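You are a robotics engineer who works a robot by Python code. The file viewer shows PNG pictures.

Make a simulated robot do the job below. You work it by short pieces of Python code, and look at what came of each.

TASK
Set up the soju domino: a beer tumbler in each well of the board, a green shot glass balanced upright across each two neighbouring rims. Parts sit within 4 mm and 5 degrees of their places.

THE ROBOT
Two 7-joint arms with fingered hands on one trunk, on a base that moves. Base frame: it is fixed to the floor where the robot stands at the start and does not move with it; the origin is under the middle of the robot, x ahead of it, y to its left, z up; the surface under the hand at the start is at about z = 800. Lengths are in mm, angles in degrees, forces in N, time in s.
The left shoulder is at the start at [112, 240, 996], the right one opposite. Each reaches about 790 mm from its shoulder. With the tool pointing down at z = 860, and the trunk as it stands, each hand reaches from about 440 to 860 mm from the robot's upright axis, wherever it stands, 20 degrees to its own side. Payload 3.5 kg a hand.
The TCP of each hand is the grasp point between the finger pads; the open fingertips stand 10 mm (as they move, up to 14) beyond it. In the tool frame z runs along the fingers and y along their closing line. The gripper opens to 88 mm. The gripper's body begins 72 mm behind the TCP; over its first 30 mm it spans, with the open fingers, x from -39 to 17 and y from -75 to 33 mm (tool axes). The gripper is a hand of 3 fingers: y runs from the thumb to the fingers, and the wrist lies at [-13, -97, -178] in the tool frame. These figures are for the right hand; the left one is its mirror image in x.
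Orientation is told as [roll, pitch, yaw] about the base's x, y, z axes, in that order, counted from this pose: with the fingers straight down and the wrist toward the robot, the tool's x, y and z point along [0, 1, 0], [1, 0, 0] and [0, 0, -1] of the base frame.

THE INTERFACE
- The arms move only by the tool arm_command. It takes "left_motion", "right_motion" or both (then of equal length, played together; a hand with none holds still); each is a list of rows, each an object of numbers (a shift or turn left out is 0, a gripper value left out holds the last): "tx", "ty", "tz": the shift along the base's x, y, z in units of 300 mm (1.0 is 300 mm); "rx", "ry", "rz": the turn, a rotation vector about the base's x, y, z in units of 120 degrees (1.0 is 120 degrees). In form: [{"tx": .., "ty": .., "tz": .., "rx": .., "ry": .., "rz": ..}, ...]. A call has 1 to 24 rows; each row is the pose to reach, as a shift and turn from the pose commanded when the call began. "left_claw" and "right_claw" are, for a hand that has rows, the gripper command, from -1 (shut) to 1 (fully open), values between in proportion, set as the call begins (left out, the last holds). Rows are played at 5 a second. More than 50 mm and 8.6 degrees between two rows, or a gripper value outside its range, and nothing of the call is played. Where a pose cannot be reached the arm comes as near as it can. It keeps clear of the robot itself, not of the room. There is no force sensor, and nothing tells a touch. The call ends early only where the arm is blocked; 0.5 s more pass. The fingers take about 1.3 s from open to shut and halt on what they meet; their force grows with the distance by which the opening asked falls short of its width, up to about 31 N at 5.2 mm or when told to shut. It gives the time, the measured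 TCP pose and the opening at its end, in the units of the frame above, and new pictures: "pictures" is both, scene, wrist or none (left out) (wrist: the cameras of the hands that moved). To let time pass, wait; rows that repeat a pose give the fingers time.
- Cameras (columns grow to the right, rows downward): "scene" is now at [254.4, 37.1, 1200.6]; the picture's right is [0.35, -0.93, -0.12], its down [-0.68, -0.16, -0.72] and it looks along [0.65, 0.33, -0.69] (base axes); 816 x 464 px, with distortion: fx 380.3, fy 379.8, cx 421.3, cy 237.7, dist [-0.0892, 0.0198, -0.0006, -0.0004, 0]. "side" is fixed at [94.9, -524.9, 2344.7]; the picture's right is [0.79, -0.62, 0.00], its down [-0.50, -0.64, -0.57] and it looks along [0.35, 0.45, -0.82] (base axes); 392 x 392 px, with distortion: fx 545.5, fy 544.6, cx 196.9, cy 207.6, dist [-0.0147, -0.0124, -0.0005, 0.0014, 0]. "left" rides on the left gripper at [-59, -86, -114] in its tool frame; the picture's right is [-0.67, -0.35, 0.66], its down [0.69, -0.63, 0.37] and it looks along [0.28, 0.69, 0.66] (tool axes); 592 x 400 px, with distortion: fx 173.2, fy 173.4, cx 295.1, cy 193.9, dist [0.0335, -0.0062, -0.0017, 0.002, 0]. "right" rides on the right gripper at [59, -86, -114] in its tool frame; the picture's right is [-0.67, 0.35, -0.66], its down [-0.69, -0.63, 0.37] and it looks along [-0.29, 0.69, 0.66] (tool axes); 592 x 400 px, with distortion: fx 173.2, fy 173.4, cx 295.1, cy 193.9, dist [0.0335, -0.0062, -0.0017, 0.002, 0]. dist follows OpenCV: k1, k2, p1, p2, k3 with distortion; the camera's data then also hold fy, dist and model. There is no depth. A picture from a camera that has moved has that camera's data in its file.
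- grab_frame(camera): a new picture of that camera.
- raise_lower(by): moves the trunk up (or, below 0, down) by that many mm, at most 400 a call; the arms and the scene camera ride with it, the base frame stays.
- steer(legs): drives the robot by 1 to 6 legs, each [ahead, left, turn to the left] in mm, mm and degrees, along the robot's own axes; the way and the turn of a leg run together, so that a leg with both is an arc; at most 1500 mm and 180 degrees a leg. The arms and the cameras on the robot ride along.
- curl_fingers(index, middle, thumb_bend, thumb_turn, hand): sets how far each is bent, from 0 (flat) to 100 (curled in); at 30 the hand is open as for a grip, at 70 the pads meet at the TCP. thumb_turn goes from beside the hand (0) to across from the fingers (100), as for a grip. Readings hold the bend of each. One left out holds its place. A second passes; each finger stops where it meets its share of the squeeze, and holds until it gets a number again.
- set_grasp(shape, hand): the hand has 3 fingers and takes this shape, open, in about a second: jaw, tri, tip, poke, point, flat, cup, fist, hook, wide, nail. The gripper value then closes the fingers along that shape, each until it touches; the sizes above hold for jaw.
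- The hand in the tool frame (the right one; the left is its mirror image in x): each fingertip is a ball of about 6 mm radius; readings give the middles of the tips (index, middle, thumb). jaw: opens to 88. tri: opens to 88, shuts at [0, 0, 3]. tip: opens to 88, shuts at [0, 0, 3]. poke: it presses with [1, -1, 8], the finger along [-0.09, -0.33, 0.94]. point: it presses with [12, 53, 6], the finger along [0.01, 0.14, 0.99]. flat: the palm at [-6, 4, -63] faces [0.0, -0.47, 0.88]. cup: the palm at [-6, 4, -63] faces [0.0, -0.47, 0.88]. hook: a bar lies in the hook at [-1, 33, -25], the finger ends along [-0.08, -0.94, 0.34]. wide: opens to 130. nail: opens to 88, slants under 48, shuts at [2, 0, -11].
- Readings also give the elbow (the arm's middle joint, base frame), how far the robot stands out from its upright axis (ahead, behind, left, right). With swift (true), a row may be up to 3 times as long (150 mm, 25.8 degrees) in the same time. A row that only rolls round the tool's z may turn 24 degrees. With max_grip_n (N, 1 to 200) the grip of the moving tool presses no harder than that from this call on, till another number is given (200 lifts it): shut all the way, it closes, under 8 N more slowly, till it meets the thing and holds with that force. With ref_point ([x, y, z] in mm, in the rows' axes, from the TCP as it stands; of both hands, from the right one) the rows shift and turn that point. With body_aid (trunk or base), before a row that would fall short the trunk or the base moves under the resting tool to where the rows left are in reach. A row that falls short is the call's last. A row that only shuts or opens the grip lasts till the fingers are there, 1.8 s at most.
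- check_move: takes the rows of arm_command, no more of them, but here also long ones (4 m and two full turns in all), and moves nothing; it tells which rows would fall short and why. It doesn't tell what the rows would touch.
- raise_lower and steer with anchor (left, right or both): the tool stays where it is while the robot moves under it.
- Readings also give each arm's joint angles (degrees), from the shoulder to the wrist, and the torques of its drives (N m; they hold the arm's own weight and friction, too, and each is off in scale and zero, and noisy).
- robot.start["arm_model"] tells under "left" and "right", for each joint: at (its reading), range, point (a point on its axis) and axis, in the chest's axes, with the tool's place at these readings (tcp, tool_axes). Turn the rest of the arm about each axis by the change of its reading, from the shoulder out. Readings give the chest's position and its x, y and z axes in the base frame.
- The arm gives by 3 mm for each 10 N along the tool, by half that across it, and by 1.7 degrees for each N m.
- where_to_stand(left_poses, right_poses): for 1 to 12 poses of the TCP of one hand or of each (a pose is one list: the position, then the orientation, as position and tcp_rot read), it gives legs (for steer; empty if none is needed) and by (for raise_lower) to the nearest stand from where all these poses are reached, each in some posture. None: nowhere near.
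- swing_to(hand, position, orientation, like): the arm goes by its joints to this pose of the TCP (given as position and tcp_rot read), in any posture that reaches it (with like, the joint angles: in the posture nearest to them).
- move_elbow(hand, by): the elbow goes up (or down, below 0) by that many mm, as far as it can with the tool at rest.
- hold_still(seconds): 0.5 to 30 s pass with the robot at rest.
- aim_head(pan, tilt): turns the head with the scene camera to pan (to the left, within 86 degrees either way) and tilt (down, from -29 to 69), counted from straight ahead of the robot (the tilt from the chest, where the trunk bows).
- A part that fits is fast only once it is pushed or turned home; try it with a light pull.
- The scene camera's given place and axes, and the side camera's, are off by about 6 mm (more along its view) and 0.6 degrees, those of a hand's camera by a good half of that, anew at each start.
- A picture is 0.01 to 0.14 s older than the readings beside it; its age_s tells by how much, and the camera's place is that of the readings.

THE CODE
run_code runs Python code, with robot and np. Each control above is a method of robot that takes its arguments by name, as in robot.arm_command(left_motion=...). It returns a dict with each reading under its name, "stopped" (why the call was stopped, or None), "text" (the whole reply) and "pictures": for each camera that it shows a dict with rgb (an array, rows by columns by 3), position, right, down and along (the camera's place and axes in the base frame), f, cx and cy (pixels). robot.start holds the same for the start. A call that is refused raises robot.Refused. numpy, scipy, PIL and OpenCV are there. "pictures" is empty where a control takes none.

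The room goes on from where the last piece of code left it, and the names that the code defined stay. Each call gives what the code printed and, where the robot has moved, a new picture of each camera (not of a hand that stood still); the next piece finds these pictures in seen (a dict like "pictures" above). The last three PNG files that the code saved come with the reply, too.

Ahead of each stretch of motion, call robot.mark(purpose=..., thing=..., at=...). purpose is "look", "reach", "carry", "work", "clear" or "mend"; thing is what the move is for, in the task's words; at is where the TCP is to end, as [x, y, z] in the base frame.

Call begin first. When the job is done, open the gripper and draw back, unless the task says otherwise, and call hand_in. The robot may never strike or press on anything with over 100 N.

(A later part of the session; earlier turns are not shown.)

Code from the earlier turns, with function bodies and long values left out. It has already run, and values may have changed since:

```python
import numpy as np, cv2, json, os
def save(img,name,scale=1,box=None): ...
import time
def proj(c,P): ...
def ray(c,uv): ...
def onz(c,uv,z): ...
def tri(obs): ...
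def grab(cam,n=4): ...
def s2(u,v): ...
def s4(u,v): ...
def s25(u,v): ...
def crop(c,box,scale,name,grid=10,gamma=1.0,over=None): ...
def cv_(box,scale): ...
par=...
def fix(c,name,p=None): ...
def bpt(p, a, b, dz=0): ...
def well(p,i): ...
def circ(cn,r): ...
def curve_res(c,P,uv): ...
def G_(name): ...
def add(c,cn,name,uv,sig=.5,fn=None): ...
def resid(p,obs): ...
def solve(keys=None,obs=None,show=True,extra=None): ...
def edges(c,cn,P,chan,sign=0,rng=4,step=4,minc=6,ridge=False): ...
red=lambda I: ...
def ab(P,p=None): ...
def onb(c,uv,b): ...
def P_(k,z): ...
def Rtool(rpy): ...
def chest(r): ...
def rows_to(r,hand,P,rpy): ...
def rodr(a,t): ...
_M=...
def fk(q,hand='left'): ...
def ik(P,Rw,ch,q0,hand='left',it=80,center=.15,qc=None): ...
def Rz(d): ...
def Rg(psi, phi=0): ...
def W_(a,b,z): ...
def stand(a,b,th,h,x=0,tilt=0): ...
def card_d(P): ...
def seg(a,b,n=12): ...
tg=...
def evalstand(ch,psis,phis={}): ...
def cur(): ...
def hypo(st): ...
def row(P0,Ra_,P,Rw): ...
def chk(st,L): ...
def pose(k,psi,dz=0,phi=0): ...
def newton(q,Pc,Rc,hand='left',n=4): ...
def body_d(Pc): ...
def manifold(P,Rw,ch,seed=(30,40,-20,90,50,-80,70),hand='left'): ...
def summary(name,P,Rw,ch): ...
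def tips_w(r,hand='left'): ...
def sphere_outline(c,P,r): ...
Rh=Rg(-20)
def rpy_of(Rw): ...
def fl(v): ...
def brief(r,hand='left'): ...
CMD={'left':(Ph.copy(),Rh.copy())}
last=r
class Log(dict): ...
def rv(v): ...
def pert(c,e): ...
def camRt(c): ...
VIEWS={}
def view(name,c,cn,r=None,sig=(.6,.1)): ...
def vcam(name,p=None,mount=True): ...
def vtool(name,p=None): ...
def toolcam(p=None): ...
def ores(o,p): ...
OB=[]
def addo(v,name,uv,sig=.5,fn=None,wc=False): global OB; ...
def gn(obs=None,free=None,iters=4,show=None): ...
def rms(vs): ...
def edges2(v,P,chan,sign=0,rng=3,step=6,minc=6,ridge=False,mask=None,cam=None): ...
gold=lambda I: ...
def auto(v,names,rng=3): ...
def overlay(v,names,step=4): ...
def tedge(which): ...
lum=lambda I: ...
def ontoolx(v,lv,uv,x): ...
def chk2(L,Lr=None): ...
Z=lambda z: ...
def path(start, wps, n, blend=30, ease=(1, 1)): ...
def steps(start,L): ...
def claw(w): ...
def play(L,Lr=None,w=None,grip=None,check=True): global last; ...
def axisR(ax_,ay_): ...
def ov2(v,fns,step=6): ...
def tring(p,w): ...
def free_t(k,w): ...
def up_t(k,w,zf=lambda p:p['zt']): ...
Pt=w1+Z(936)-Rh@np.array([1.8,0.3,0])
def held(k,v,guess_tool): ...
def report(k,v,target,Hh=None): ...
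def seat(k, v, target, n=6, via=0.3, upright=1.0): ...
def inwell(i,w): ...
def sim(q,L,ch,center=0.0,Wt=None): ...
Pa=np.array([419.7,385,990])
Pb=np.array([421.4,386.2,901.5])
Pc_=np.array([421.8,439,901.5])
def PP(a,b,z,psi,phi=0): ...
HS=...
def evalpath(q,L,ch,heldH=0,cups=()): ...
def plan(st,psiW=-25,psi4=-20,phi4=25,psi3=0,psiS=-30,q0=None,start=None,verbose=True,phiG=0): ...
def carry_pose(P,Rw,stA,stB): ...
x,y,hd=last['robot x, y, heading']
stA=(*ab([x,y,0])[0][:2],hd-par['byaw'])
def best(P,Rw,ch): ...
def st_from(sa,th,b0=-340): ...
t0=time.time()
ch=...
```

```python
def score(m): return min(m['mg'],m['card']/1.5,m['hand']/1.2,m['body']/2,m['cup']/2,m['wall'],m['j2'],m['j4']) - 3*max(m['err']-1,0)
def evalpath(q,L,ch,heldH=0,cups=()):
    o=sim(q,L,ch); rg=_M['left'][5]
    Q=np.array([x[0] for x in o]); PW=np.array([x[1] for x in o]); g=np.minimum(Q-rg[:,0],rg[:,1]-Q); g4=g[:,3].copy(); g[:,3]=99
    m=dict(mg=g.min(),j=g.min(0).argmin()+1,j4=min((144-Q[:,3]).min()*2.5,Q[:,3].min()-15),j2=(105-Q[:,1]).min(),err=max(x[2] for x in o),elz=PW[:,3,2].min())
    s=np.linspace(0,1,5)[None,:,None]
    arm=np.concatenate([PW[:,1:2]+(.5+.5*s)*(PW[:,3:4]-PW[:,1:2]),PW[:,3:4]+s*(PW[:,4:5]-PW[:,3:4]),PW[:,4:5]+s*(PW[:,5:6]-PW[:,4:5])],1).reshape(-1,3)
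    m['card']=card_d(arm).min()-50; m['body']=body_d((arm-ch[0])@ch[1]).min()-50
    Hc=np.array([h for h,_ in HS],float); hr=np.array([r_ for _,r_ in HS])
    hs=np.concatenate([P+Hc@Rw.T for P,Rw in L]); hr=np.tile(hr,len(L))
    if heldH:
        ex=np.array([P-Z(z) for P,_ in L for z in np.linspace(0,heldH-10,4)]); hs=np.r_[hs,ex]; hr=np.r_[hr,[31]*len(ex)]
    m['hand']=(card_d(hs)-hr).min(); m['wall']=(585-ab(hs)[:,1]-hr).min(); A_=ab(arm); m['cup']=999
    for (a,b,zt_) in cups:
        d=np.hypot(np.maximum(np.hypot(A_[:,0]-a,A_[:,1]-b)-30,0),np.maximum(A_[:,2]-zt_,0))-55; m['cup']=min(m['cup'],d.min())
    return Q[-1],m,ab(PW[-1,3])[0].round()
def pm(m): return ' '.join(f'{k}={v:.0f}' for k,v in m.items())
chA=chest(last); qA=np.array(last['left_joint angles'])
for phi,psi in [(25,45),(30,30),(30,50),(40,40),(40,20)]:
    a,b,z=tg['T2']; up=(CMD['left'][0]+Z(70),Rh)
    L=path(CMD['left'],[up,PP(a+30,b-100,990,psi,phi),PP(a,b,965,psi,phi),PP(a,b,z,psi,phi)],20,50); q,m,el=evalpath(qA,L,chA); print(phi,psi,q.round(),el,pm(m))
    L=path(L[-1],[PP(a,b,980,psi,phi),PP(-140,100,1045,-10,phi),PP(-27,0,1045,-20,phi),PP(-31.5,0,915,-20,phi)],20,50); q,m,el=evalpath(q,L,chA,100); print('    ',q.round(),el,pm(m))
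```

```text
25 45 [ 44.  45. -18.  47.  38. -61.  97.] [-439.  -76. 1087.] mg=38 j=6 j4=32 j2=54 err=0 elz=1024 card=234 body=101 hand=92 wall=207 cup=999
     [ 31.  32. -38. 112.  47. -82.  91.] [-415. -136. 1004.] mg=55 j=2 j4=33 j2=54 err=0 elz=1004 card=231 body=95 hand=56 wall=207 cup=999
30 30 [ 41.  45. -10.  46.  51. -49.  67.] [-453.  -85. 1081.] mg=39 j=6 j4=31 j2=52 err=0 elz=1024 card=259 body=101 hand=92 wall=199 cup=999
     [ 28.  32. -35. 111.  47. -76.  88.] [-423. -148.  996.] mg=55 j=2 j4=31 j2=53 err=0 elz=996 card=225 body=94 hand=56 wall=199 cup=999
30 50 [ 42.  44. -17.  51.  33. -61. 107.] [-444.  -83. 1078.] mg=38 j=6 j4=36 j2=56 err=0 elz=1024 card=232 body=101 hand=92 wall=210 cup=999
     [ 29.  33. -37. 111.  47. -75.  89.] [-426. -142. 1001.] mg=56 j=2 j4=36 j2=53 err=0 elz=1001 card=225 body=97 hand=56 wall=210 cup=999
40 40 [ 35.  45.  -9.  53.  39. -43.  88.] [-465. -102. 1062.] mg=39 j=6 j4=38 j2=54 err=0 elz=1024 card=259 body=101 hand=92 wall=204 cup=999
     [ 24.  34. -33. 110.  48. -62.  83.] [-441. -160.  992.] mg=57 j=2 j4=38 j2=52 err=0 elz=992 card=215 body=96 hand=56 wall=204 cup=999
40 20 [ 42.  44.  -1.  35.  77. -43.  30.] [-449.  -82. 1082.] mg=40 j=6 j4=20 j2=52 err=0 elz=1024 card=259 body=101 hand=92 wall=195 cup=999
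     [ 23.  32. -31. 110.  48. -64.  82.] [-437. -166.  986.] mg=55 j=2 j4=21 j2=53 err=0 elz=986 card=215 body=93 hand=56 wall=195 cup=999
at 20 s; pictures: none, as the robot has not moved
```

```python
X0=dict(sa=-420,th=-45,f3=30,p3=0,w3=-25,f4=38,p4=0,w4=-20,fg3=30,pg3=30,s3=-25,fg2=25,pg2=-10,s2=-25,fg1=25,pg1=-25,s1=-30,pv=-35,va=-185,vb=150,vz=1000,v2a=-80,v2b=85,v2z=1040,pu=-20,ub=110)
BD=dict(sa=(-470,-360),th=(-58,-35),f3=(0,40),p3=(-40,50),w3=(-33,10),f4=(15,45),p4=(-40,40),w4=(-33,10),fg3=(0,40),pg3=(-10,50),s3=(-35,10),fg2=(0,35),pg2=(-50,40),s2=(-35,10),fg1=(0,35),pg1=(-60,30),s1=(-35,10),pv=(-70,0),va=(-230,-150),vb=(120,220),vz=(975,1060),v2a=(-110,-40),v2b=(75,120),v2z=(1000,1060),pu=(-60,0),ub=(60,140))
def segs(X):
    g=lambda k:X[k]; S_=[]
    a,b,z=tg['T3']; f=g('f3')
    S_.append(('toT3',[PP(a,b,970,g('p3'),f),PP(a,b,z,g('p3'),f)],0,None))
    S_.append(('T3>W3',[PP(a,b,970,g('p3'),f),PP(g('va')-20,g('vb'),g('vz'),g('pv'),f),PP(g('v2a'),g('v2b'),g('v2z'),g('w3'),f),PP(36,0,1045,g('w3'),f),PP(31.5,0,915,g('w3'),f)],100,('T3',(31.5,0,925))))
    a,b,z=tg['T4']; f4=g('f4')
    S_.append(('toT4',[PP(31.5,0,980,g('w3'),f),PP(-80,g('ub'),990,g('pu'),f),PP(-190,190,985,g('pv'),f4),PP(-170,400,970,g('p4'),f4),PP(a,b,960,g('p4'),f4),PP(a,b,z,g('p4'),f4)],0,None))
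    S_.append(('T4>W4',[PP(a,b,940,g('p4'),f4),PP(-190,400,975,g('p4'),f4),PP(g('va'),g('vb'),g('vz'),g('pv'),f4),PP(g('v2a'),g('v2b'),g('v2z'),g('w4'),f4),PP(99,0,1045,g('w4'),f4),PP(94.5,0,915,g('w4'),f4)],100,('T4',(94.5,0,925))))
    a,b,z=tg['G3']; f=g('fg3')
    S_.append(('toG3',[PP(94.5,0,980,g('w4'),f4),PP(-80,g('ub'),990,g('pu'),f4),PP(-200,220,970,g('pv'),f),PP(a,b,910,g('pg3'),f),PP(a,b,z,g('pg3'),f)],0,None))
    S_.append(('G3>S3',[PP(a,b,930,g('pg3'),f),PP(-190,190,980,g('pv'),f),PP(-80,g('ub'),1000,g('s3'),f),PP(63,0,1005,g('s3'),f),PP(63,0,971,g('s3'),f)],46,('G3',(63,0,980))))
    a,b,z=tg['G2']; f2=g('fg2')
    S_.append(('toG2',[PP(63,0,1015,g('s3'),f),PP(-80,g('ub'),1000,g('pu'),f2),PP(a,b,920,g('pg2'),f2),PP(a,b,z,g('pg2'),f2)],0,None))
    S_.append(('G2>S2',[PP(a,b,930,g('pg2'),f2),PP(-190,190,980,g('pv'),f2),PP(-80,g('ub'),1000,g('s2'),f2),PP(0,0,1005,g('s2'),f2),PP(0,0,971,g('s2'),f2)],46,('G2',(0,0,980))))
    a,b,z=tg['G1']; f1=g('fg1')
    S_.append(('toG1',[PP(0,0,1015,g('s2'),f2),PP(-90,g('ub'),990,g('pu'),f1),PP(a,b,910,g('pg1'),f1),PP(a,b,z,g('pg1'),f1)],0,None))
    S_.append(('G1>S1',[PP(a,b,920,g('pg1'),f1),PP(-110,g('ub'),990,g('pv'),f1),PP(-63,0,1000,g('s1'),f1),PP(-63,0,971,g('s1'),f1)],46,None))
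    return S_
qW2=np.array([29,33,-37,111,47,-75,89.]); poseW2=PP(-31.5,0,915,-20,30)
def planF(X,verbose=False,nseg=99):
    st=st_from(X['sa'],X['th']); ch=stand(*st,216.3,-8.2,3.8)
    hov=PP(tg['T3'][0],tg['T3'][1]-40,1000,X['p3'],X['f3']); hA=carry_pose(*hov,st,stA)
    L=path(poseW2,[PP(-31.5,0,1000,-20,30),hA],8,50); q,m,el=evalpath(qW2,L,chA); sc_=[score(m)]
    if verbose: print('stand',np.round(st),'hover at A',ab(hA[0]),q.round(),pm(m))
    cups={k:(tg[k][0],tg[k][1],911 if k[0]=='T' else 856) for k in ['T3','T4','G1','G2','G3']}; cups['T1']=(-94.5,0,925); cups['T2']=(-31.5,0,925); cur_=hov
    for name,wps,H_,upd in segs(X)[:nseg]:
        L=path(cur_,wps,4 if name=='toT3' else 13,50,ease=(0,0)); q,m,el=evalpath(q,L,ch,H_,list(cups.values())); cur_=wps[-1]; sc_.append(score(m))
        if upd: cups[upd[0]]=upd[1]
        if verbose: print(f'{name:6s}',q.round().astype(int),el.astype(int),pm(m))
    sc_=np.array(sc_); return -6*np.log(np.exp(-sc_/6).sum())
t0=time.time(); print(planF(X0,True),time.time()-t0)
def opt(X,T=80,nseg=99,sig=.12,seed=0):
    rs=np.random.RandomState(seed); X=dict(X); f=planF(X,nseg=nseg); t0=time.time(); n=0
    while time.time()-t0<T:
        Y=dict(X)
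        for k in rs.choice(list(BD),4,replace=False): Y[k]=float(np.clip(Y[k]+rs.randn()*sig*(BD[k][1]-BD[k][0]),*BD[k]))
        g=planF(Y,nseg=nseg); n+=1
        if g>f: X,f=Y,g
    print(n,f); return X
X1=opt(X0,90,sig=.2); print({k:round(v) for k,v in X1.items()}); planF(X1,True)
```

```text
stand [-275. -340.  -45.] hover at A [[-350.7  192.5 1000. ]] [ 15.  61.  -2. 102.  63. -75.  95.] mg=57 j=2 j4=58 j2=44 err=0 elz=1006 card=233 body=98 hand=87 wall=336 cup=999
toT3   [ 17  52  -7  84  53 -58  80] [-520   79 1049] mg=75 j=2 j4=69 j2=46 err=0 elz=1049 card=177 body=135 hand=109 wall=144 cup=121
T3>W3  [ 40  31 -55 114  37 -94 132] [-359   71 1020] mg=34 j=7 j4=21 j2=39 err=0 elz=1020 card=175 body=93 hand=37 wall=148 cup=74
toT4   [ 54  39 -38  41  53 -35  80] [-340  122 1098] mg=39 j=7 j4=26 j2=20 err=0 elz=1033 card=44 body=96 hand=14 wall=104 cup=113
T4>W4  [ 47  26 -60 102  30 -84 141] [-313   67 1034] mg=28 j=7 j4=18 j2=17 err=0 elz=1034 card=58 body=85 hand=38 wall=108 cup=57
toG3   [ 33  66 -46  48  53 -32 107] [-507  124 1118] mg=31 j=7 j4=33 j2=11 err=0 elz=1050 card=160 body=90 hand=5 wall=33 cup=99
G3>S3  [ 54  32 -59 113  49 -99 140] [-312  100 1077] mg=32 j=7 j4=36 j2=9 err=0 elz=1077 card=163 body=100 hand=22 wall=35 cup=121
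toG2   [  8  80 -39 106  29 -36 116] [-601   85 1154] mg=30 j=7 j4=34 j2=14 err=0 elz=1093 card=166 body=103 hand=16 wall=263 cup=123
G2>S2  [  52   40  -60  125   56 -108  146] [-349  117 1085] mg=25 j=7 j4=34 j2=10 err=0 elz=1085 card=182 body=112 hand=11 wall=263 cup=140
toG1   [  9  78 -47 123  19 -44 120] [-598   84 1141] mg=24 j=7 j4=25 j2=19 err=0 elz=1100 card=187 body=114 hand=23 wall=387 cup=123
G1>S1  [  46   51  -59  137   53 -102  141] [-416  130 1095] mg=30 j=7 j4=12 j2=17 err=0 elz=1095 card=195 body=129 hand=30 wall=387 cup=146
-2.3675232965641664 0.4651181697845459
230 10.857678976213105
{'sa': -438, 'th': -45, 'f3': 14, 'p3': 4, 'w3': -33, 'f4': 42, 'p4': 3, 'w4': -33, 'fg3': 38, 'pg3': 41, 's3': -31, 'fg2': 21, 'pg2': 20, 's2': -35, 'fg1': 8, 'pg1': -45, 's1': -35, 'pv': -16, 'va': -194, 'vb': 176, 'vz': 981, 'v2a': -103, 'v2b': 76, 'v2z': 1002, 'pu': -17, 'ub': 60}
stand [-293. -340.  -45.] hover at A [[-333.2  199.2 1000. ]] [ 29.  60. -14.  99.  64. -99. 105.] mg=57 j=2 j4=60 j2=45 err=0 elz=1006 card=233 body=98 hand=82 wall=331 cup=999
toT3   [ 28  53 -18  82  50 -78  93] [-497  106 1068] mg=71 j=6 j4=67 j2=47 err=0 elz=1067 card=126 body=134 hand=72 wall=144 cup=125
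T3>W3  [  47   24  -54  106   48 -105  120] [-327   63 1032] mg=35 j=6 j4=27 j2=43 err=0 elz=1032 card=136 body=83 hand=33 wall=148 cup=83
toT4   [ 53  33 -27  37  43 -33  80] [-338  109 1086] mg=31 j=6 j4=22 j2=42 err=0 elz=1034 card=41 body=84 hand=32 wall=104 cup=116
T4>W4  [ 40  23 -49  97  30 -65 112] [-345   47 1008] mg=46 j=2 j4=31 j2=40 err=0 elz=1008 card=56 body=77 hand=31 wall=108 cup=47
toG3   [ 24  53 -15  53  27 -44 121] [-513   97 1061] mg=45 j=7 j4=26 j2=32 err=0 elz=1011 card=162 body=83 hand=25 wall=39 cup=90
G3>S3  [ 43  27 -47 110  40 -84 120] [-351   69 1027] mg=50 j=7 j4=30 j2=34 err=0 elz=1027 card=171 body=88 hand=35 wall=41 cup=100
toG2   [  8  58 -25 109  38 -88 138] [-581   60 1056] mg=31 j=7 j4=28 j2=42 err=0 elz=1039 card=176 body=91 hand=40 wall=266 cup=107
G2>S2  [  46   33  -49  120   56 -107  122] [-360   90 1048] mg=33 j=7 j4=31 j2=37 err=0 elz=1047 card=183 body=99 hand=29 wall=266 cup=132
toG1   [  9  67 -36 121  43 -58  76] [-598   76 1096] mg=27 j=6 j4=26 j2=32 err=0 elz=1059 card=191 body=100 hand=44 wall=396 cup=126
G1>S1  [  45   35  -50  129   70 -132  133] [-371   94 1048] mg=21 j=6 j4=21 j2=31 err=0 elz=1048 card=207 body=102 hand=53 wall=396 cup=150
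at 20 s; pictures: none, as the robot has not moved
```

```python
robot.mark(purpose='clear',thing='beer tumbler',at=fl(CMD['left'][0]))
r=play([CMD['left']],w=80,check=False)
GP=np.array([1.7,-1.6,2.7])
def grasp_pose(k,Rw,depth,top=None):
    top=top if top is not None else par['zt']+(par['H'] if k[0]=='T' else par['h'])
    return np.array([par[k+'x'],par[k+'y'],top-depth])-Rw@GP
R2=Rg(40,30); Pg2=grasp_pose('T2',R2,13)
L=path(CMD['left'],[(CMD['left'][0]+Z(75),CMD['left'][1]),(W_(-340,230,990),R2),(Pg2+Z(55),R2)],18,50)
print(steps(CMD['left'],L)); q,m,el=evalpath(last['left_joint angles'],L,chest(last)); print(q.round(),pm(m))
view('L8',grab('left',4),'left',r)
crop(VIEWS['L8'],(255,170,385,300),8,'a.png',gamma=.8,over=ov2('L8',[G_('W1.top'),inwell(1,'rim'),inwell(1,'band'),inwell(1,'floor')],9))
```

```text
t 21.6 stopped None | [450.2, 125.3, 913.1] [1.0, 1.0, 3.3] w 81.2 q [36.5, 34.7, -43.7, 116.8, 55.0, -114.7, 99.7] elbow [-411.6 -112.3 1021.8] chest [-8.0, -2.0, 1225.2] tips [[-5.3, 46.5, 2.8], [9.3, 46.4, 3.2], [0.3, -47.0, 1.9]]
  err [-1.1 -0.4 -0.2] [ 0.14 -0.16 -0.17] step 
(np.float64(40.1740065984678), np.float64(7.993133347628687))
[ 41.  48. -11.  57.  45. -64.  91.] mg=36 j=6 j4=42 j2=55 err=0 elz=1024 card=254 body=101 hand=92 wall=202 cup=999
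at 22 s; pictures: scene, left, side, a.png
```

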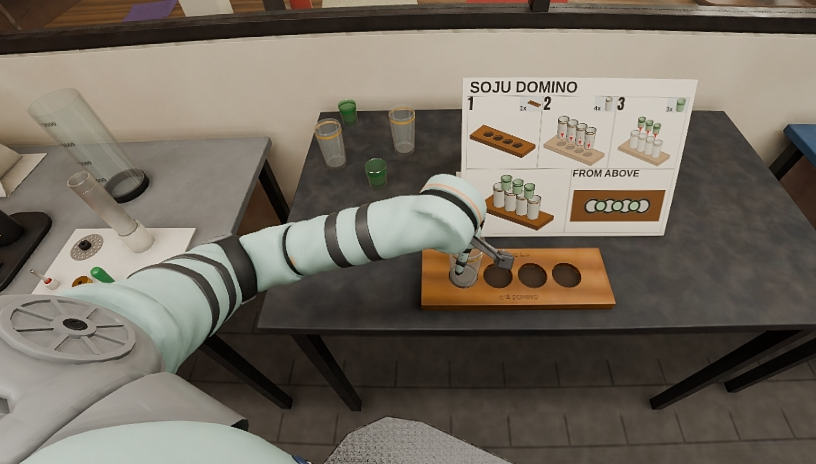

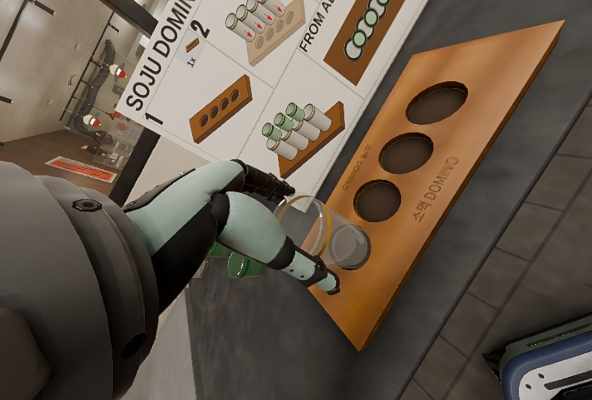

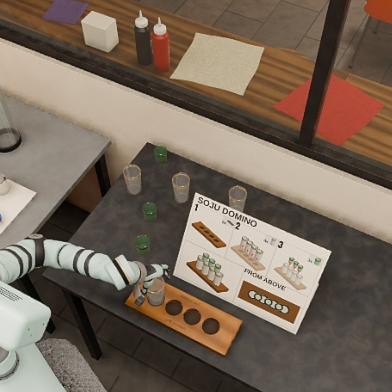

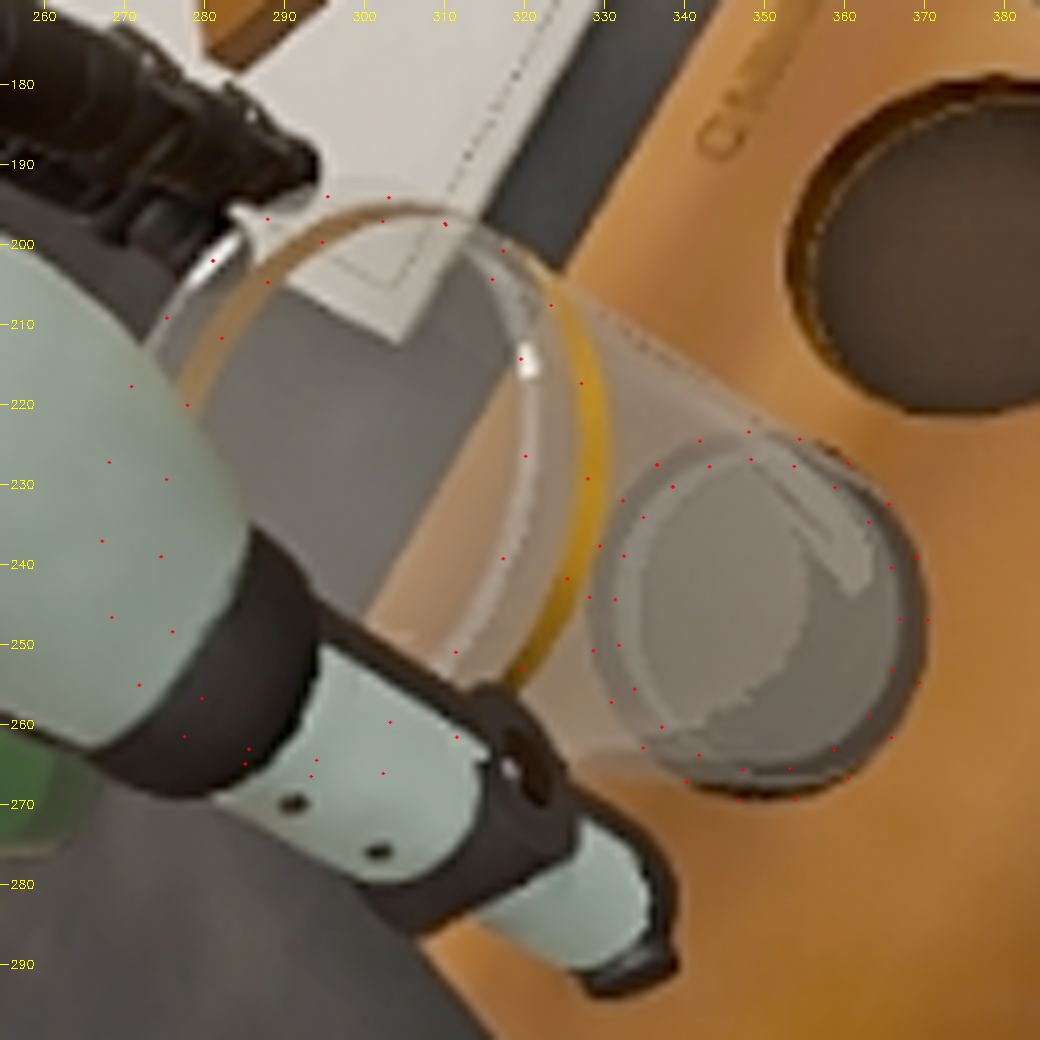

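```python
robot.mark(purpose='reach',thing='beer tumbler',at=fl(Pg2))
r=play(L)
view('L9',grab('left',4),'left',r); view('S9',grab('scene',4),'scene')
crop(VIEWS['L9'],(230,150,400,310),7,'a.png',gamma=.7,over=ov2('L9',[up_t('T2',w) for w in('rim','band','base')],9))
crop(VIEWS['S9'],(420,215,510,305),10,'b.png',gamma=.8,over=ov2('S9',[G_('W1.top'),inwell(1,'band'),inwell(1,'rim')],15))
```

```text
t 26.1 stopped None | [639.5, 526.5, 955.3] [-30.0, 0.0, 63.5] w 80.6 q [40.1, 48.0, -8.9, 59.3, 43.9, -65.5, 91.5] elbow [-465.2  -84.8 1089.2] chest [-7.6, -0.1, 1225.9] tips [[-5.3, 46.5, 2.8], [9.3, 46.4, 3.2], [0.3, -47.0, 1.9]]
  err [-1.2  0.2 -0.5] [0.   0.   0.06] step
at 26 s; pictures: scene, left, side, a.png, b.png
```

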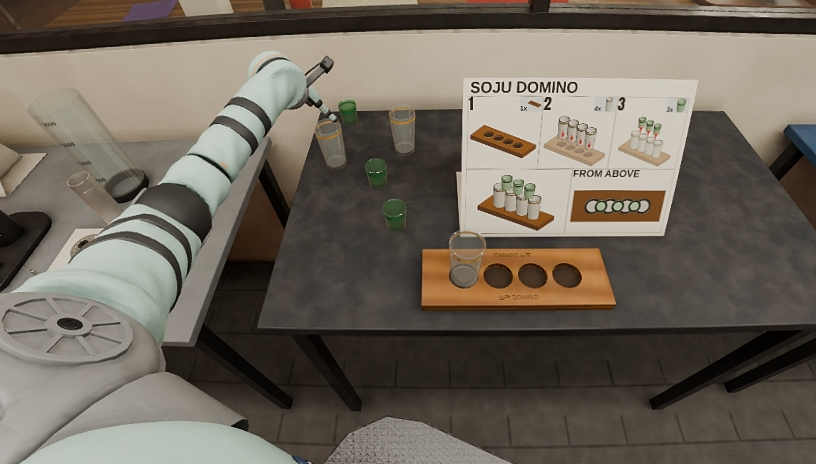

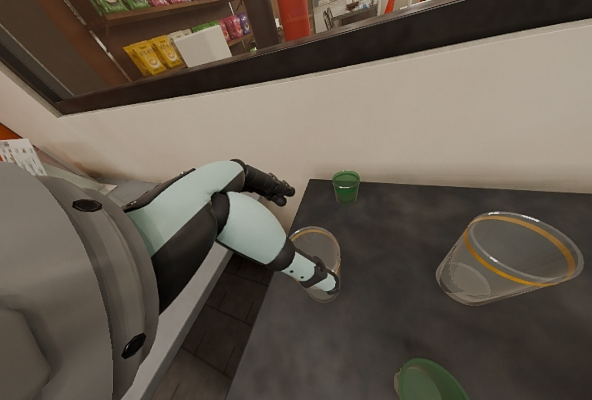

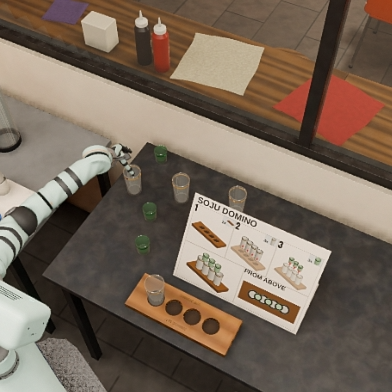

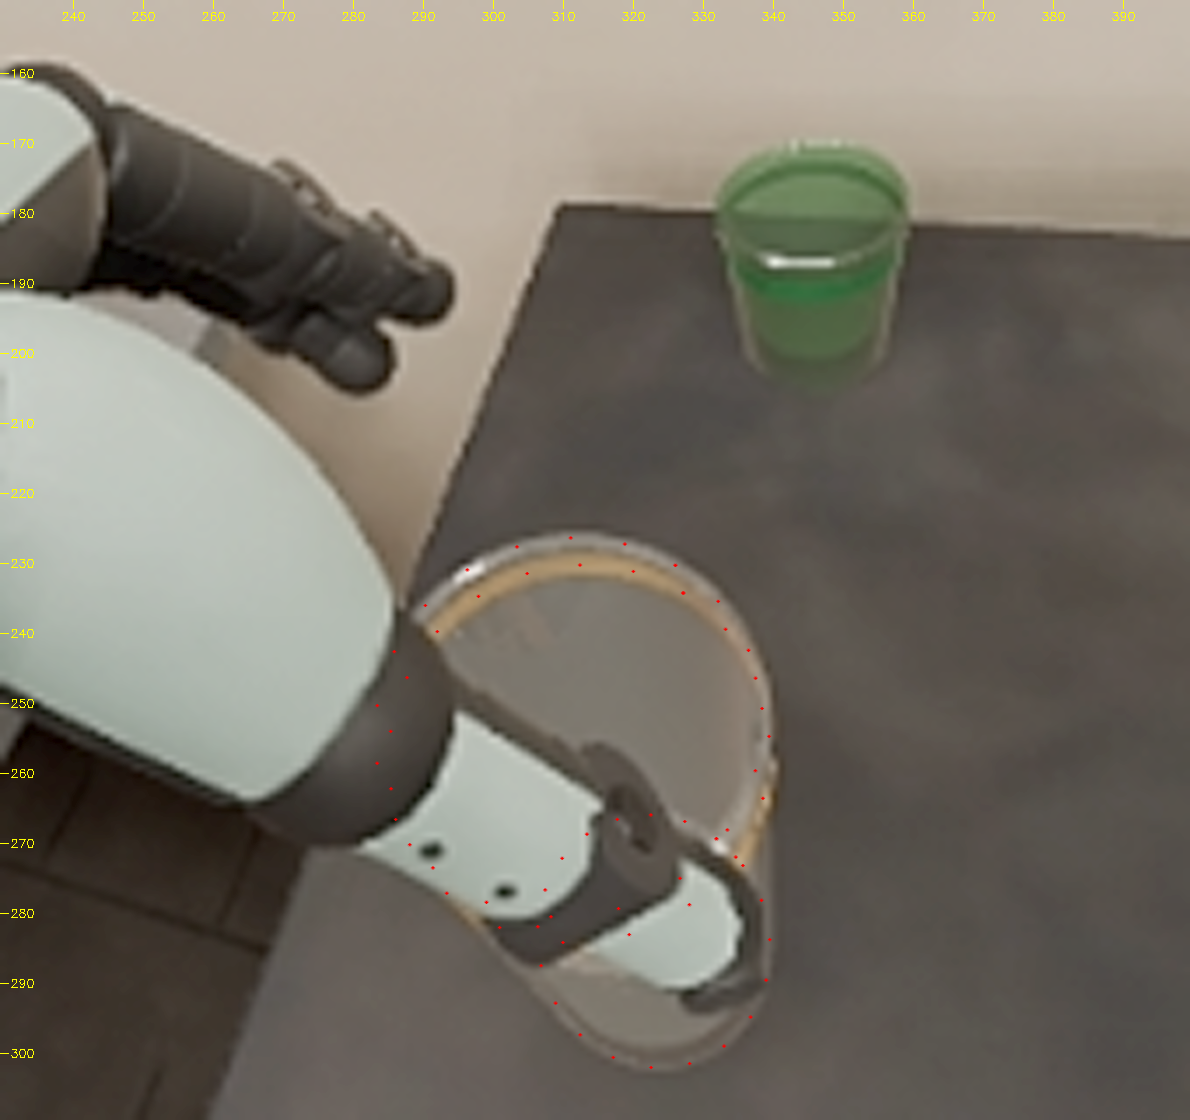

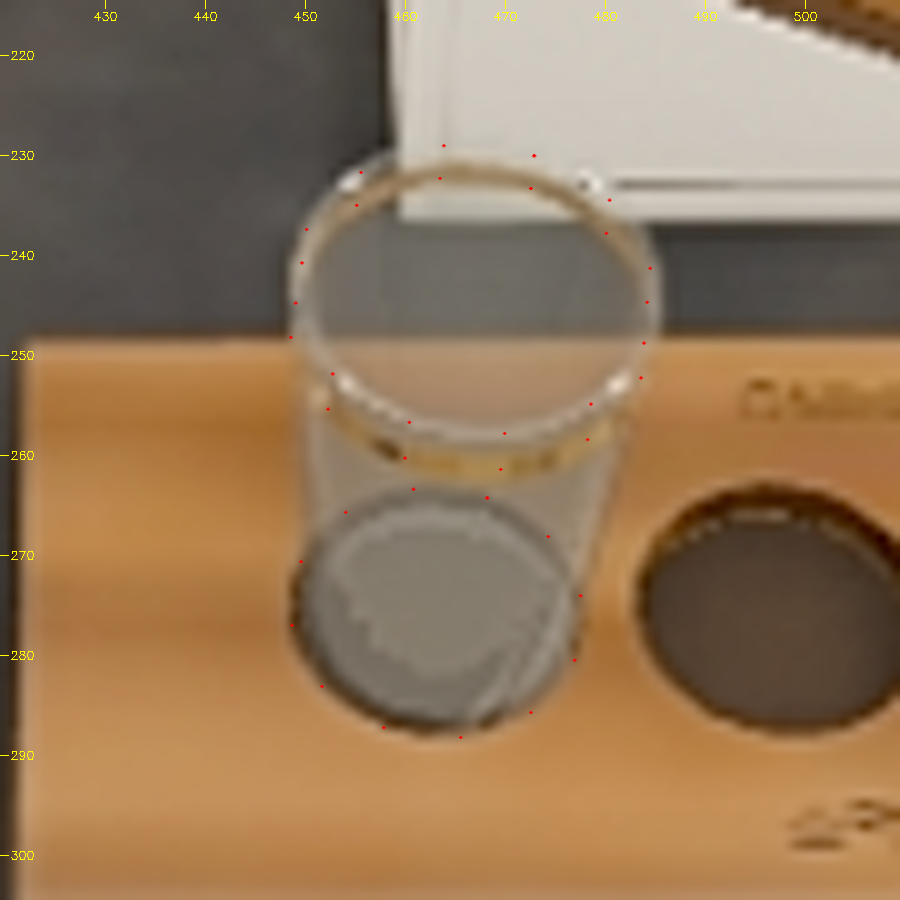

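```python
E=cv_((230,150),7)
addo('L9','T2.band',E([437,628,480,594,530,571,580,563,635,570,685,592,765,795,745,860]),.5,up_t('T2','band'))
addo('L9','T2.rim',E([425,605,470,570,520,546,572,538,625,544,678,566,722,603,752,652,768,710]),.6,up_t('T2','rim'))
addo('L9','T2.base',E([585,1040,620,1063,660,1072,700,1063,735,1040]),.6,up_t('T2','base'))
addo('L9','G3.rim',E([722,205,745,168,815,146,875,160,905,205,875,248,810,263,750,248]),.6)
addo('L9','G3.base',E([757,368,785,388,818,393,850,387,878,368]),.8)
par.update(P1a=0.,P1b=0.)
def placed(i,w):
    def f(p):
        z,r_=tring(p,w); return circ(bpt(p,(i-2.5)*p['pitch']+p[f'P{i}a'],p[f'P{i}b'],z-p['dw']),r_)
    return f
def autoband(v,name,fn,rng=2,mask=None,sig=.5):
    e=edges2(v,fn(par),gold,ridge=True,rng=rng,step=7,minc=3,mask=mask); addo(v,name,e if len(e)>3 else [],sig,fn)
addo('L8','P1.band',cv_((255,170),8)([188,390,222,325,275,265,340,222,405,208,555,290,585,370,596,460,585,555,555,625,520,680]),.5,placed(1,'band'))
addo('S9','P1.band',cv_((420,215),10)([355,205,400,181,460,172,530,183,595,220,388,449,440,465,490,468,545,459]),.5,placed(1,'band'))
for it,rng in enumerate([3,1.5]):
    auto('L8',['W2.top','W3.top','W4.top','EN.top','ER.top'],rng); auto('S9',['W2.top','W3.top','W4.top','EN.top','EL.top','ER.top','T2.band','T3.band'],rng); auto('L9',['T3.band'],rng)
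gn(iters=3,show=lambda k:k[0] in 'TPG' or k[:3] in('vL9','lef') or k in('dw','zt','bz','H','h'))
rms(['L8','L9'])
def to_grasp(v,k,depth,top=None):
    P,R=vtool(v); return CMD['left'][0]+grasp_pose(k,R,depth,top)-P
Pg2=to_grasp('L9','T2',13); print(Pg2-CMD['left'][0])
r=play(path(CMD['left'],[(Pg2+Z(30),R2),(Pg2,R2)],6,10))
view('L10',grab('left',4),'left',r)
crop(VIEWS['L10'],(240,160,380,310),7,'a.png',gamma=.7,over=ov2('L10',[up_t('T2',w) for w in('rim','band','base')],9))
```

```text
cost 385 2562 G1x 524.27±0.6; G1y 303.56±0.5; G2x 618.53±0.7; G2y 396.74±0.7; G3x 797.38±1.0; G3y 581.09±0.9; H 110.27±0.5; P1a 1.09±0.3; P1b -0.52±0.5; T1x 421.50±0.5; T1y 387.31±0.4; T2x 639.90±0.6; T2y 524.73±0.5; T3x 748.79±0.6; T3y 393.05±0.6; T4x 862.45±0.9; T4y 233.52±0.8; Tax 421.53±0.5; Tay 439.41±0.5; bz 824.60±0.6; dw 9.10±0.3; h 55.66±0.6; left0 -1.44±0.3; left1 0.89±0.3; left2 1.58±0.6; left3 0.30±0.1; left4 0.23±0.1; left5 -0.02±0.1; vL9_0 -0.05±0.5; vL9_1 0.02±0.4; vL9_2 0.26±0.4; vL9_3 -0.01±0.1; vL9_4 -0.02±0.1; vL9_5 -0.04±0.1; zt 800.38±0.7
L9 T2.band 8 0.41 | L9 T2.rim 9 0.21 | L9 T2.base 5 0.24 | L9 G3.rim 8 0.37 | L9 G3.base 5 0.16 | L8 P1.band 11 0.37 | L8 W2.top 20 0.12 | L8 W3.top 20 0.15 | L8 W4.top 20 0.21 | L8 EN.top 10 0.18 | L8 ER.top 10 0.12 | L9 T3.band 18 0.21
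[ 9.20235583e-01 -4.53681697e-02 -5.47171775e+01]
t 27.7 stopped None | [642.0, 525.5, 901.7] [-30.0, 0.0, 63.5] w 80.6 q [39.6, 44.6, -10.9, 51.6, 39.0, -55.3, 88.7] elbow [-455.8  -85.7 1072.9] chest [-7.6, -0.1, 1225.9] tips [[-5.3, 46.5, 2.8], [9.3, 46.4, 3.2], [0.3, -47.0, 1.9]]
  err [ 0.3 -0.8  0.6] [0.   0.   0.06] step
at 28 s; pictures: scene, left, side, a.png
```

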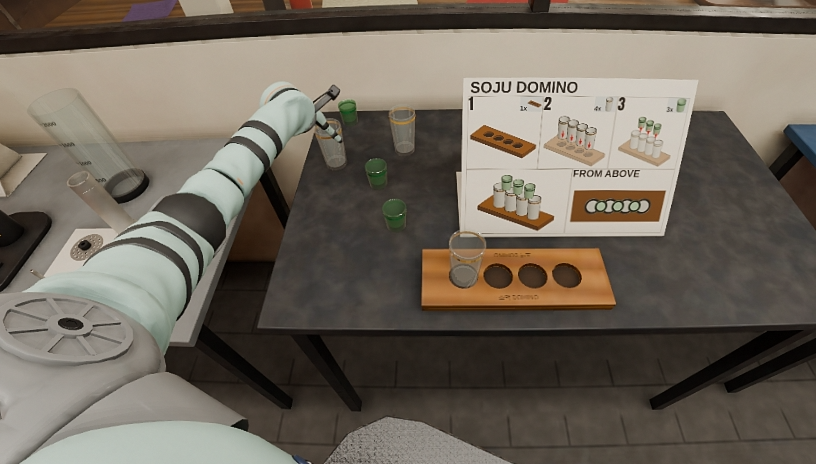

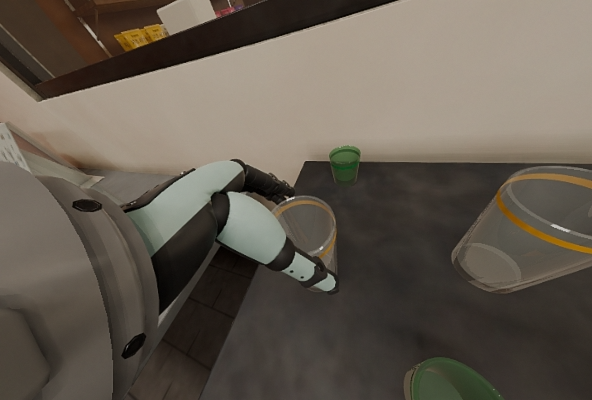

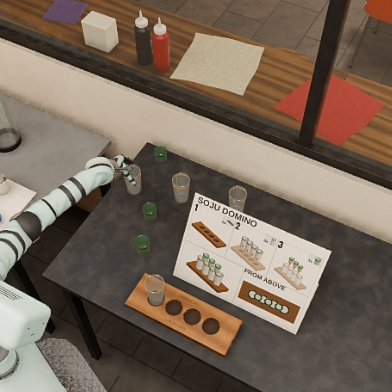

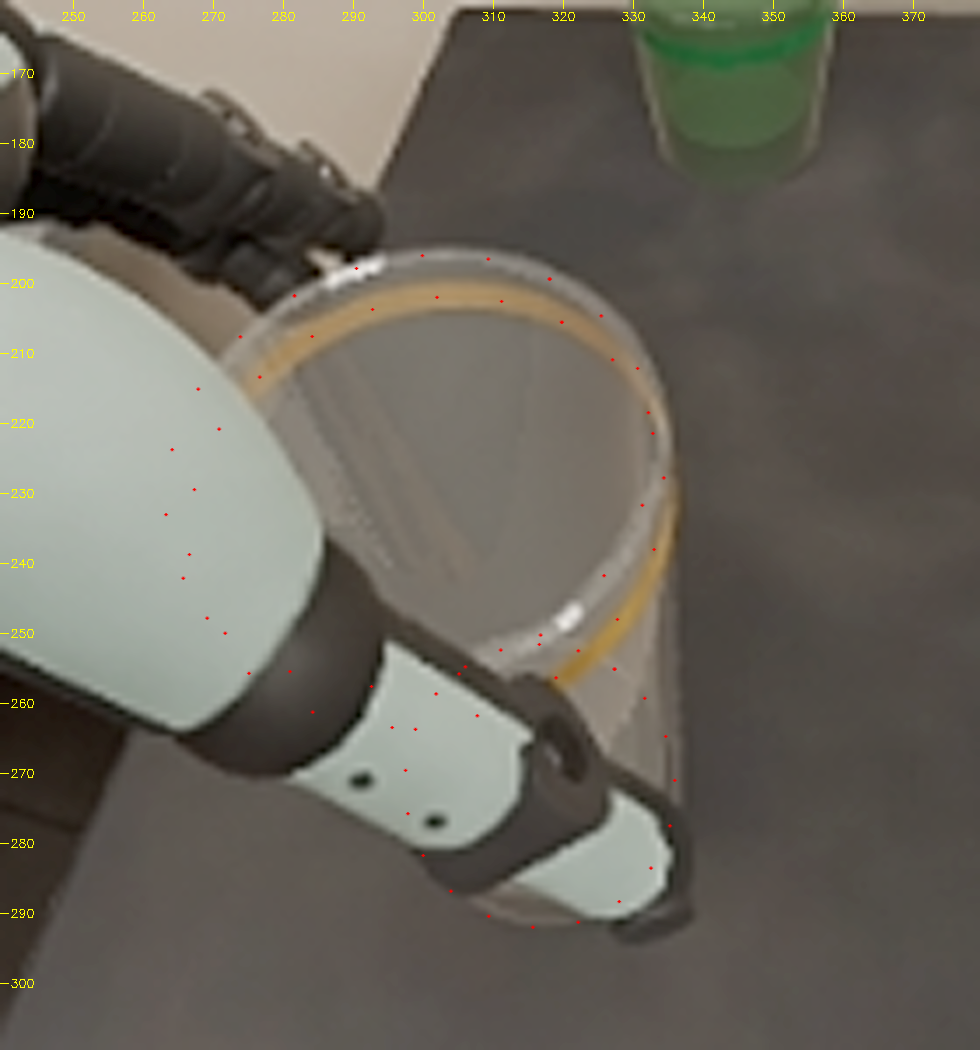

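```python
E=cv_((240,160),7)
addo('L10','T2.band',E([255,388,310,336,375,307,440,296,505,300,565,320,662,550,628,620,565,680]),.5,up_t('T2','band'))
addo('L10','T2.rim',E([235,350,290,300,355,269,425,255,490,258,555,280,610,322,645,380,662,470,630,555,569,617,510,655]),.6,up_t('T2','rim'))
addo('L10','T2.base',E([490,913,535,926,575,922]),.7,up_t('T2','base'))
auto('L10',['T3.band'],2)
gn(obs=[o for o in OB if o['v']=='L10'],free=lambda k:k[:4]=='vL10'); rms(['L10'])
Pn=to_grasp('L10','T2',13); d=Pn-CMD['left'][0]; print(d)
if np.linalg.norm(d[:2])<4:
    Pn[2]=CMD['left'][0][2]
    if np.linalg.norm(d[:2])<.7: Pn=CMD['left'][0]
    r=play([(Pn,R2)]*(1 if Pn is CMD['left'][0] else 5),w=0,grip=7.5,check=False)
    view('L11',grab('left',4),'left',r)
    crop(VIEWS['L11'],(240,160,380,310),7,'a.png',gamma=.7,over=ov2('L11',[up_t('T2',w) for w in('rim','band','base')],9))
```

```text
L10 T2.band 9 0.38 | L10 T2.rim 12 0.34 | L10 T2.base 3 0.08 | L10 T3.band 12 0.22
[ 0.00320806  0.61760173 -0.95218784]
t 29.2 stopped None | [642.0, 525.8, 901.8] [-30.0, 0.0, 63.5] w 56.1 q [39.6, 44.6, -10.9, 51.6, 39.0, -55.4, 88.7] elbow [-455.8  -85.7 1072.9] chest [-7.6, 0.0, 1225.9] tips [[-5.4, 33.8, 4.0], [10.1, 32.6, 4.0], [-0.3, -34.9, 1.7]]
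  err [ 0.3 -0.5  0.7] [ 0.   -0.    0.06] step
at 29 s; pictures: scene, left, side, a.png
```

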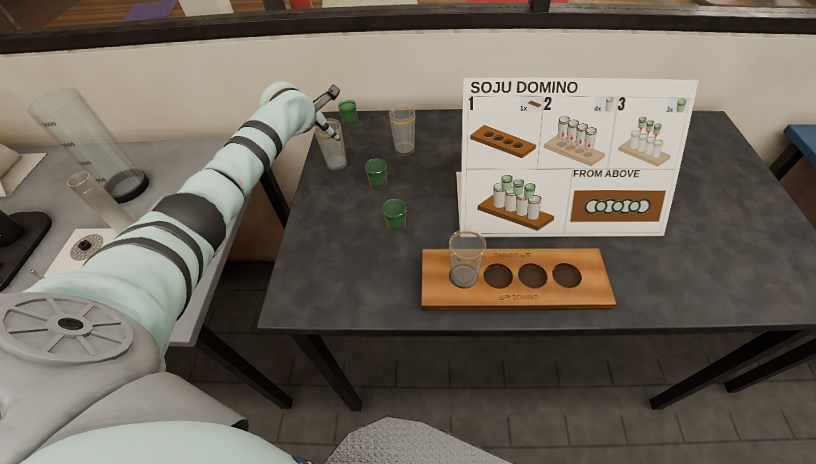

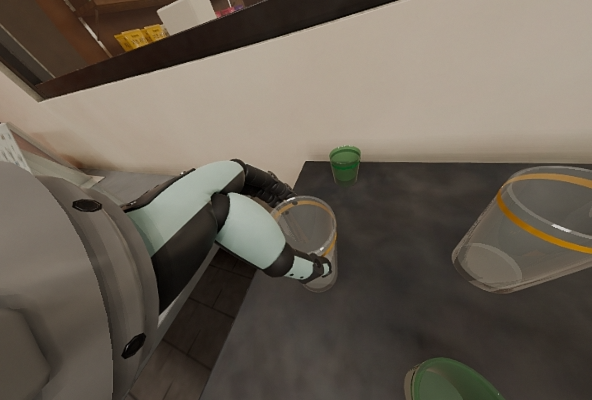

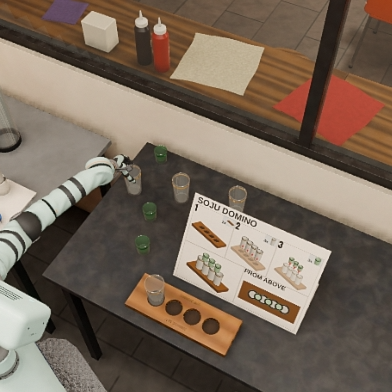

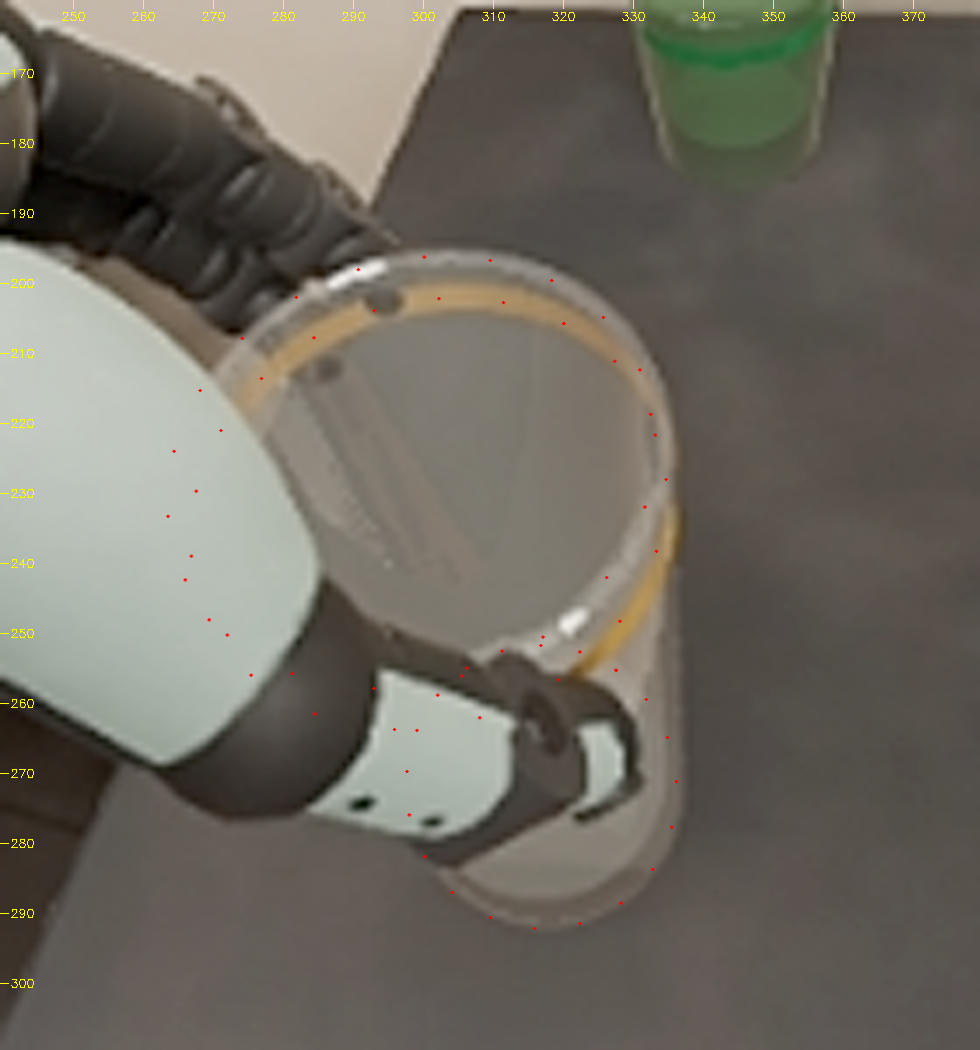

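```python
P,R=vtool('L10'); BT=(np.array([par['T2x'],par['T2y'],par['zt']])-P)@R; print('base in tool',BT.round(1))
def at_base(a,b,z,Rw,BT): return (W_(a,b,z)-Rw@BT,Rw)
Rp=Rg(-5,30)
wps=[(CMD['left'][0]+Z(105),R2),at_base(-150,105,945,Rg(5,30),BT),at_base(-24.5,0,955,Rp,BT),at_base(-24.5,0,837,Rp,BT)]
L=path(CMD['left'],wps,24,45); print(steps(CMD['left'],L)); q,m,el=evalpath(last['left_joint angles'],L,chest(last),100); print(q.round(),el,pm(m))
def cupgap(L,BT,cups,Hh=110,r0=24.4,r1=30):
    best_=1e9
    K=L
    for (Pa_,Ra_),(Pb_,Rb_) in zip(K,K[1:]):
        for s in np.linspace(0,1,5):
            b=ab((1-s)*(Pa_+Ra_@BT)+s*(Pb_+Rb_@BT))[0]
            for (a_,b_,zt_,rr) in cups:
                dh=np.hypot(b[0]-a_,b[1]-b_)
                g=np.hypot(max(dh-rr-r0,0),b[2]-zt_) if b[2]>zt_ else dh-rr-(r0+(r1-r0)*min((zt_-b[2])/Hh,1))
                best_=min(best_,g)
    return round(best_,1)
print(cupgap(L,BT,[(-93.4,0,925.5,30)]),cupgap(L,BT,[(*tg['G2'][:2],856,24),(*tg['G1'][:2],856,24),(*tg['T3'][:2],911,30)]))
print(ab(np.array([P+R@BT for P,R in L])))
```

```text
base in tool [51.1 -0.8 87.6]
(np.float64(40.756729935247655), np.float64(4.314273274225788))
[ 32.  30. -40. 115.  40. -93. 114.] [-401. -136. 1000.] mg=49 j=6 j4=34 j2=55 err=0 elz=1000 card=249 body=89 hand=60 wall=202 cup=999
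10.0 58.9
[[-3.842e+02  3.344e+02  8.014e+02]
 [-3.842e+02  3.344e+02  8.092e+02]
 [-3.842e+02  3.344e+02  8.246e+02]
 [-3.842e+02  3.344e+02  8.483e+02]
 [-3.826e+02  3.329e+02  8.774e+02]
 [-3.717e+02  3.221e+02  9.005e+02]
 [-3.478e+02  2.987e+02  9.109e+02]
 [-3.189e+02  2.705e+02  9.159e+02]
 [-2.901e+02  2.422e+02  9.209e+02]
 [-2.612e+02  2.139e+02  9.258e+02]
 [-2.324e+02  1.857e+02  9.308e+02]
 [-2.035e+02  1.574e+02  9.358e+02]
 [-1.746e+02  1.292e+02  9.407e+02]
 [-1.450e+02  1.017e+02  9.448e+02]
 [-1.143e+02  7.510e+01  9.478e+02]
 [-8.310e+01  4.900e+01  9.503e+02]
 [-5.230e+01  2.330e+01  9.523e+02]
 [-3.170e+01  6.000e+00  9.411e+02]
 [-2.460e+01  1.000e-01  9.145e+02]
 [-2.450e+01  0.000e+00  8.840e+02]
 [-2.450e+01  0.000e+00  8.608e+02]
 [-2.450e+01  0.000e+00  8.458e+02]
 [-2.450e+01  0.000e+00  8.385e+02]
 [-2.450e+01  0.000e+00  8.370e+02]]
at 29 s; pictures: none, as the robot has not moved
```

```python
np.set_printoptions(suppress=True,linewidth=160)
wps=[(CMD['left'][0]+Z(105),R2),at_base(-150,105,950,Rg(5,30),BT),at_base(-10,0,965,Rp,BT),at_base(-24.5,0,837,Rp,BT)]
L=path(CMD['left'],wps,24,45); print(steps(CMD['left'],L),cupgap(L,BT,[(-93.4,0,925.5,30)]))
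robot.mark(purpose='carry',thing='beer tumbler',at=fl(at_base(-31.5,0,815,Rp,BT)[0]))
r=play(L)
view('L12',grab('left',5),'left',r); view('S12',grab('scene',4),'scene')
def held(k,v,BT):
    P,R=vtool(v); b=P+R@np.array(BT); par.update({k+'x':b[0],k+'y':b[1],k+'z':b[2],k+'ax':0.,k+'ay':0.})
held('H2','L12',BT)
crop(VIEWS['L12'],(235,175,395,335),8,'a.png',gamma=.8,over=ov2('L12',[free_t('H2',w) for w in('band','base')],15))
crop(VIEWS['S12'],(440,205,550,305),10,'b.png',gamma=.8,over=ov2('S12',[free_t('H2',w) for w in('band','base')],20))
```

```text
(np.float64(42.07237942355749), np.float64(4.444844541049237)) 10.0
t 35.2 stopped None | [478.2, 61.5, 936.7] [-30.0, -0.2, 18.5] w 53.3 q [33.8, 31.7, -41.8, 116.2, 40.8, -92.4, 116.9] elbow [-405.9 -128.  1007.8] chest [-8.1, -1.3, 1224.4] tips [[-4.5, 31.8, 4.2], [9.3, 33.6, 2.9], [-0.6, -33.2, 2.7]]
  err [ 0.2 -1.1 -1.7] [ 0.06 -0.19  0.07] step
at 35 s; pictures: scene, left, side, a.png, b.png
```

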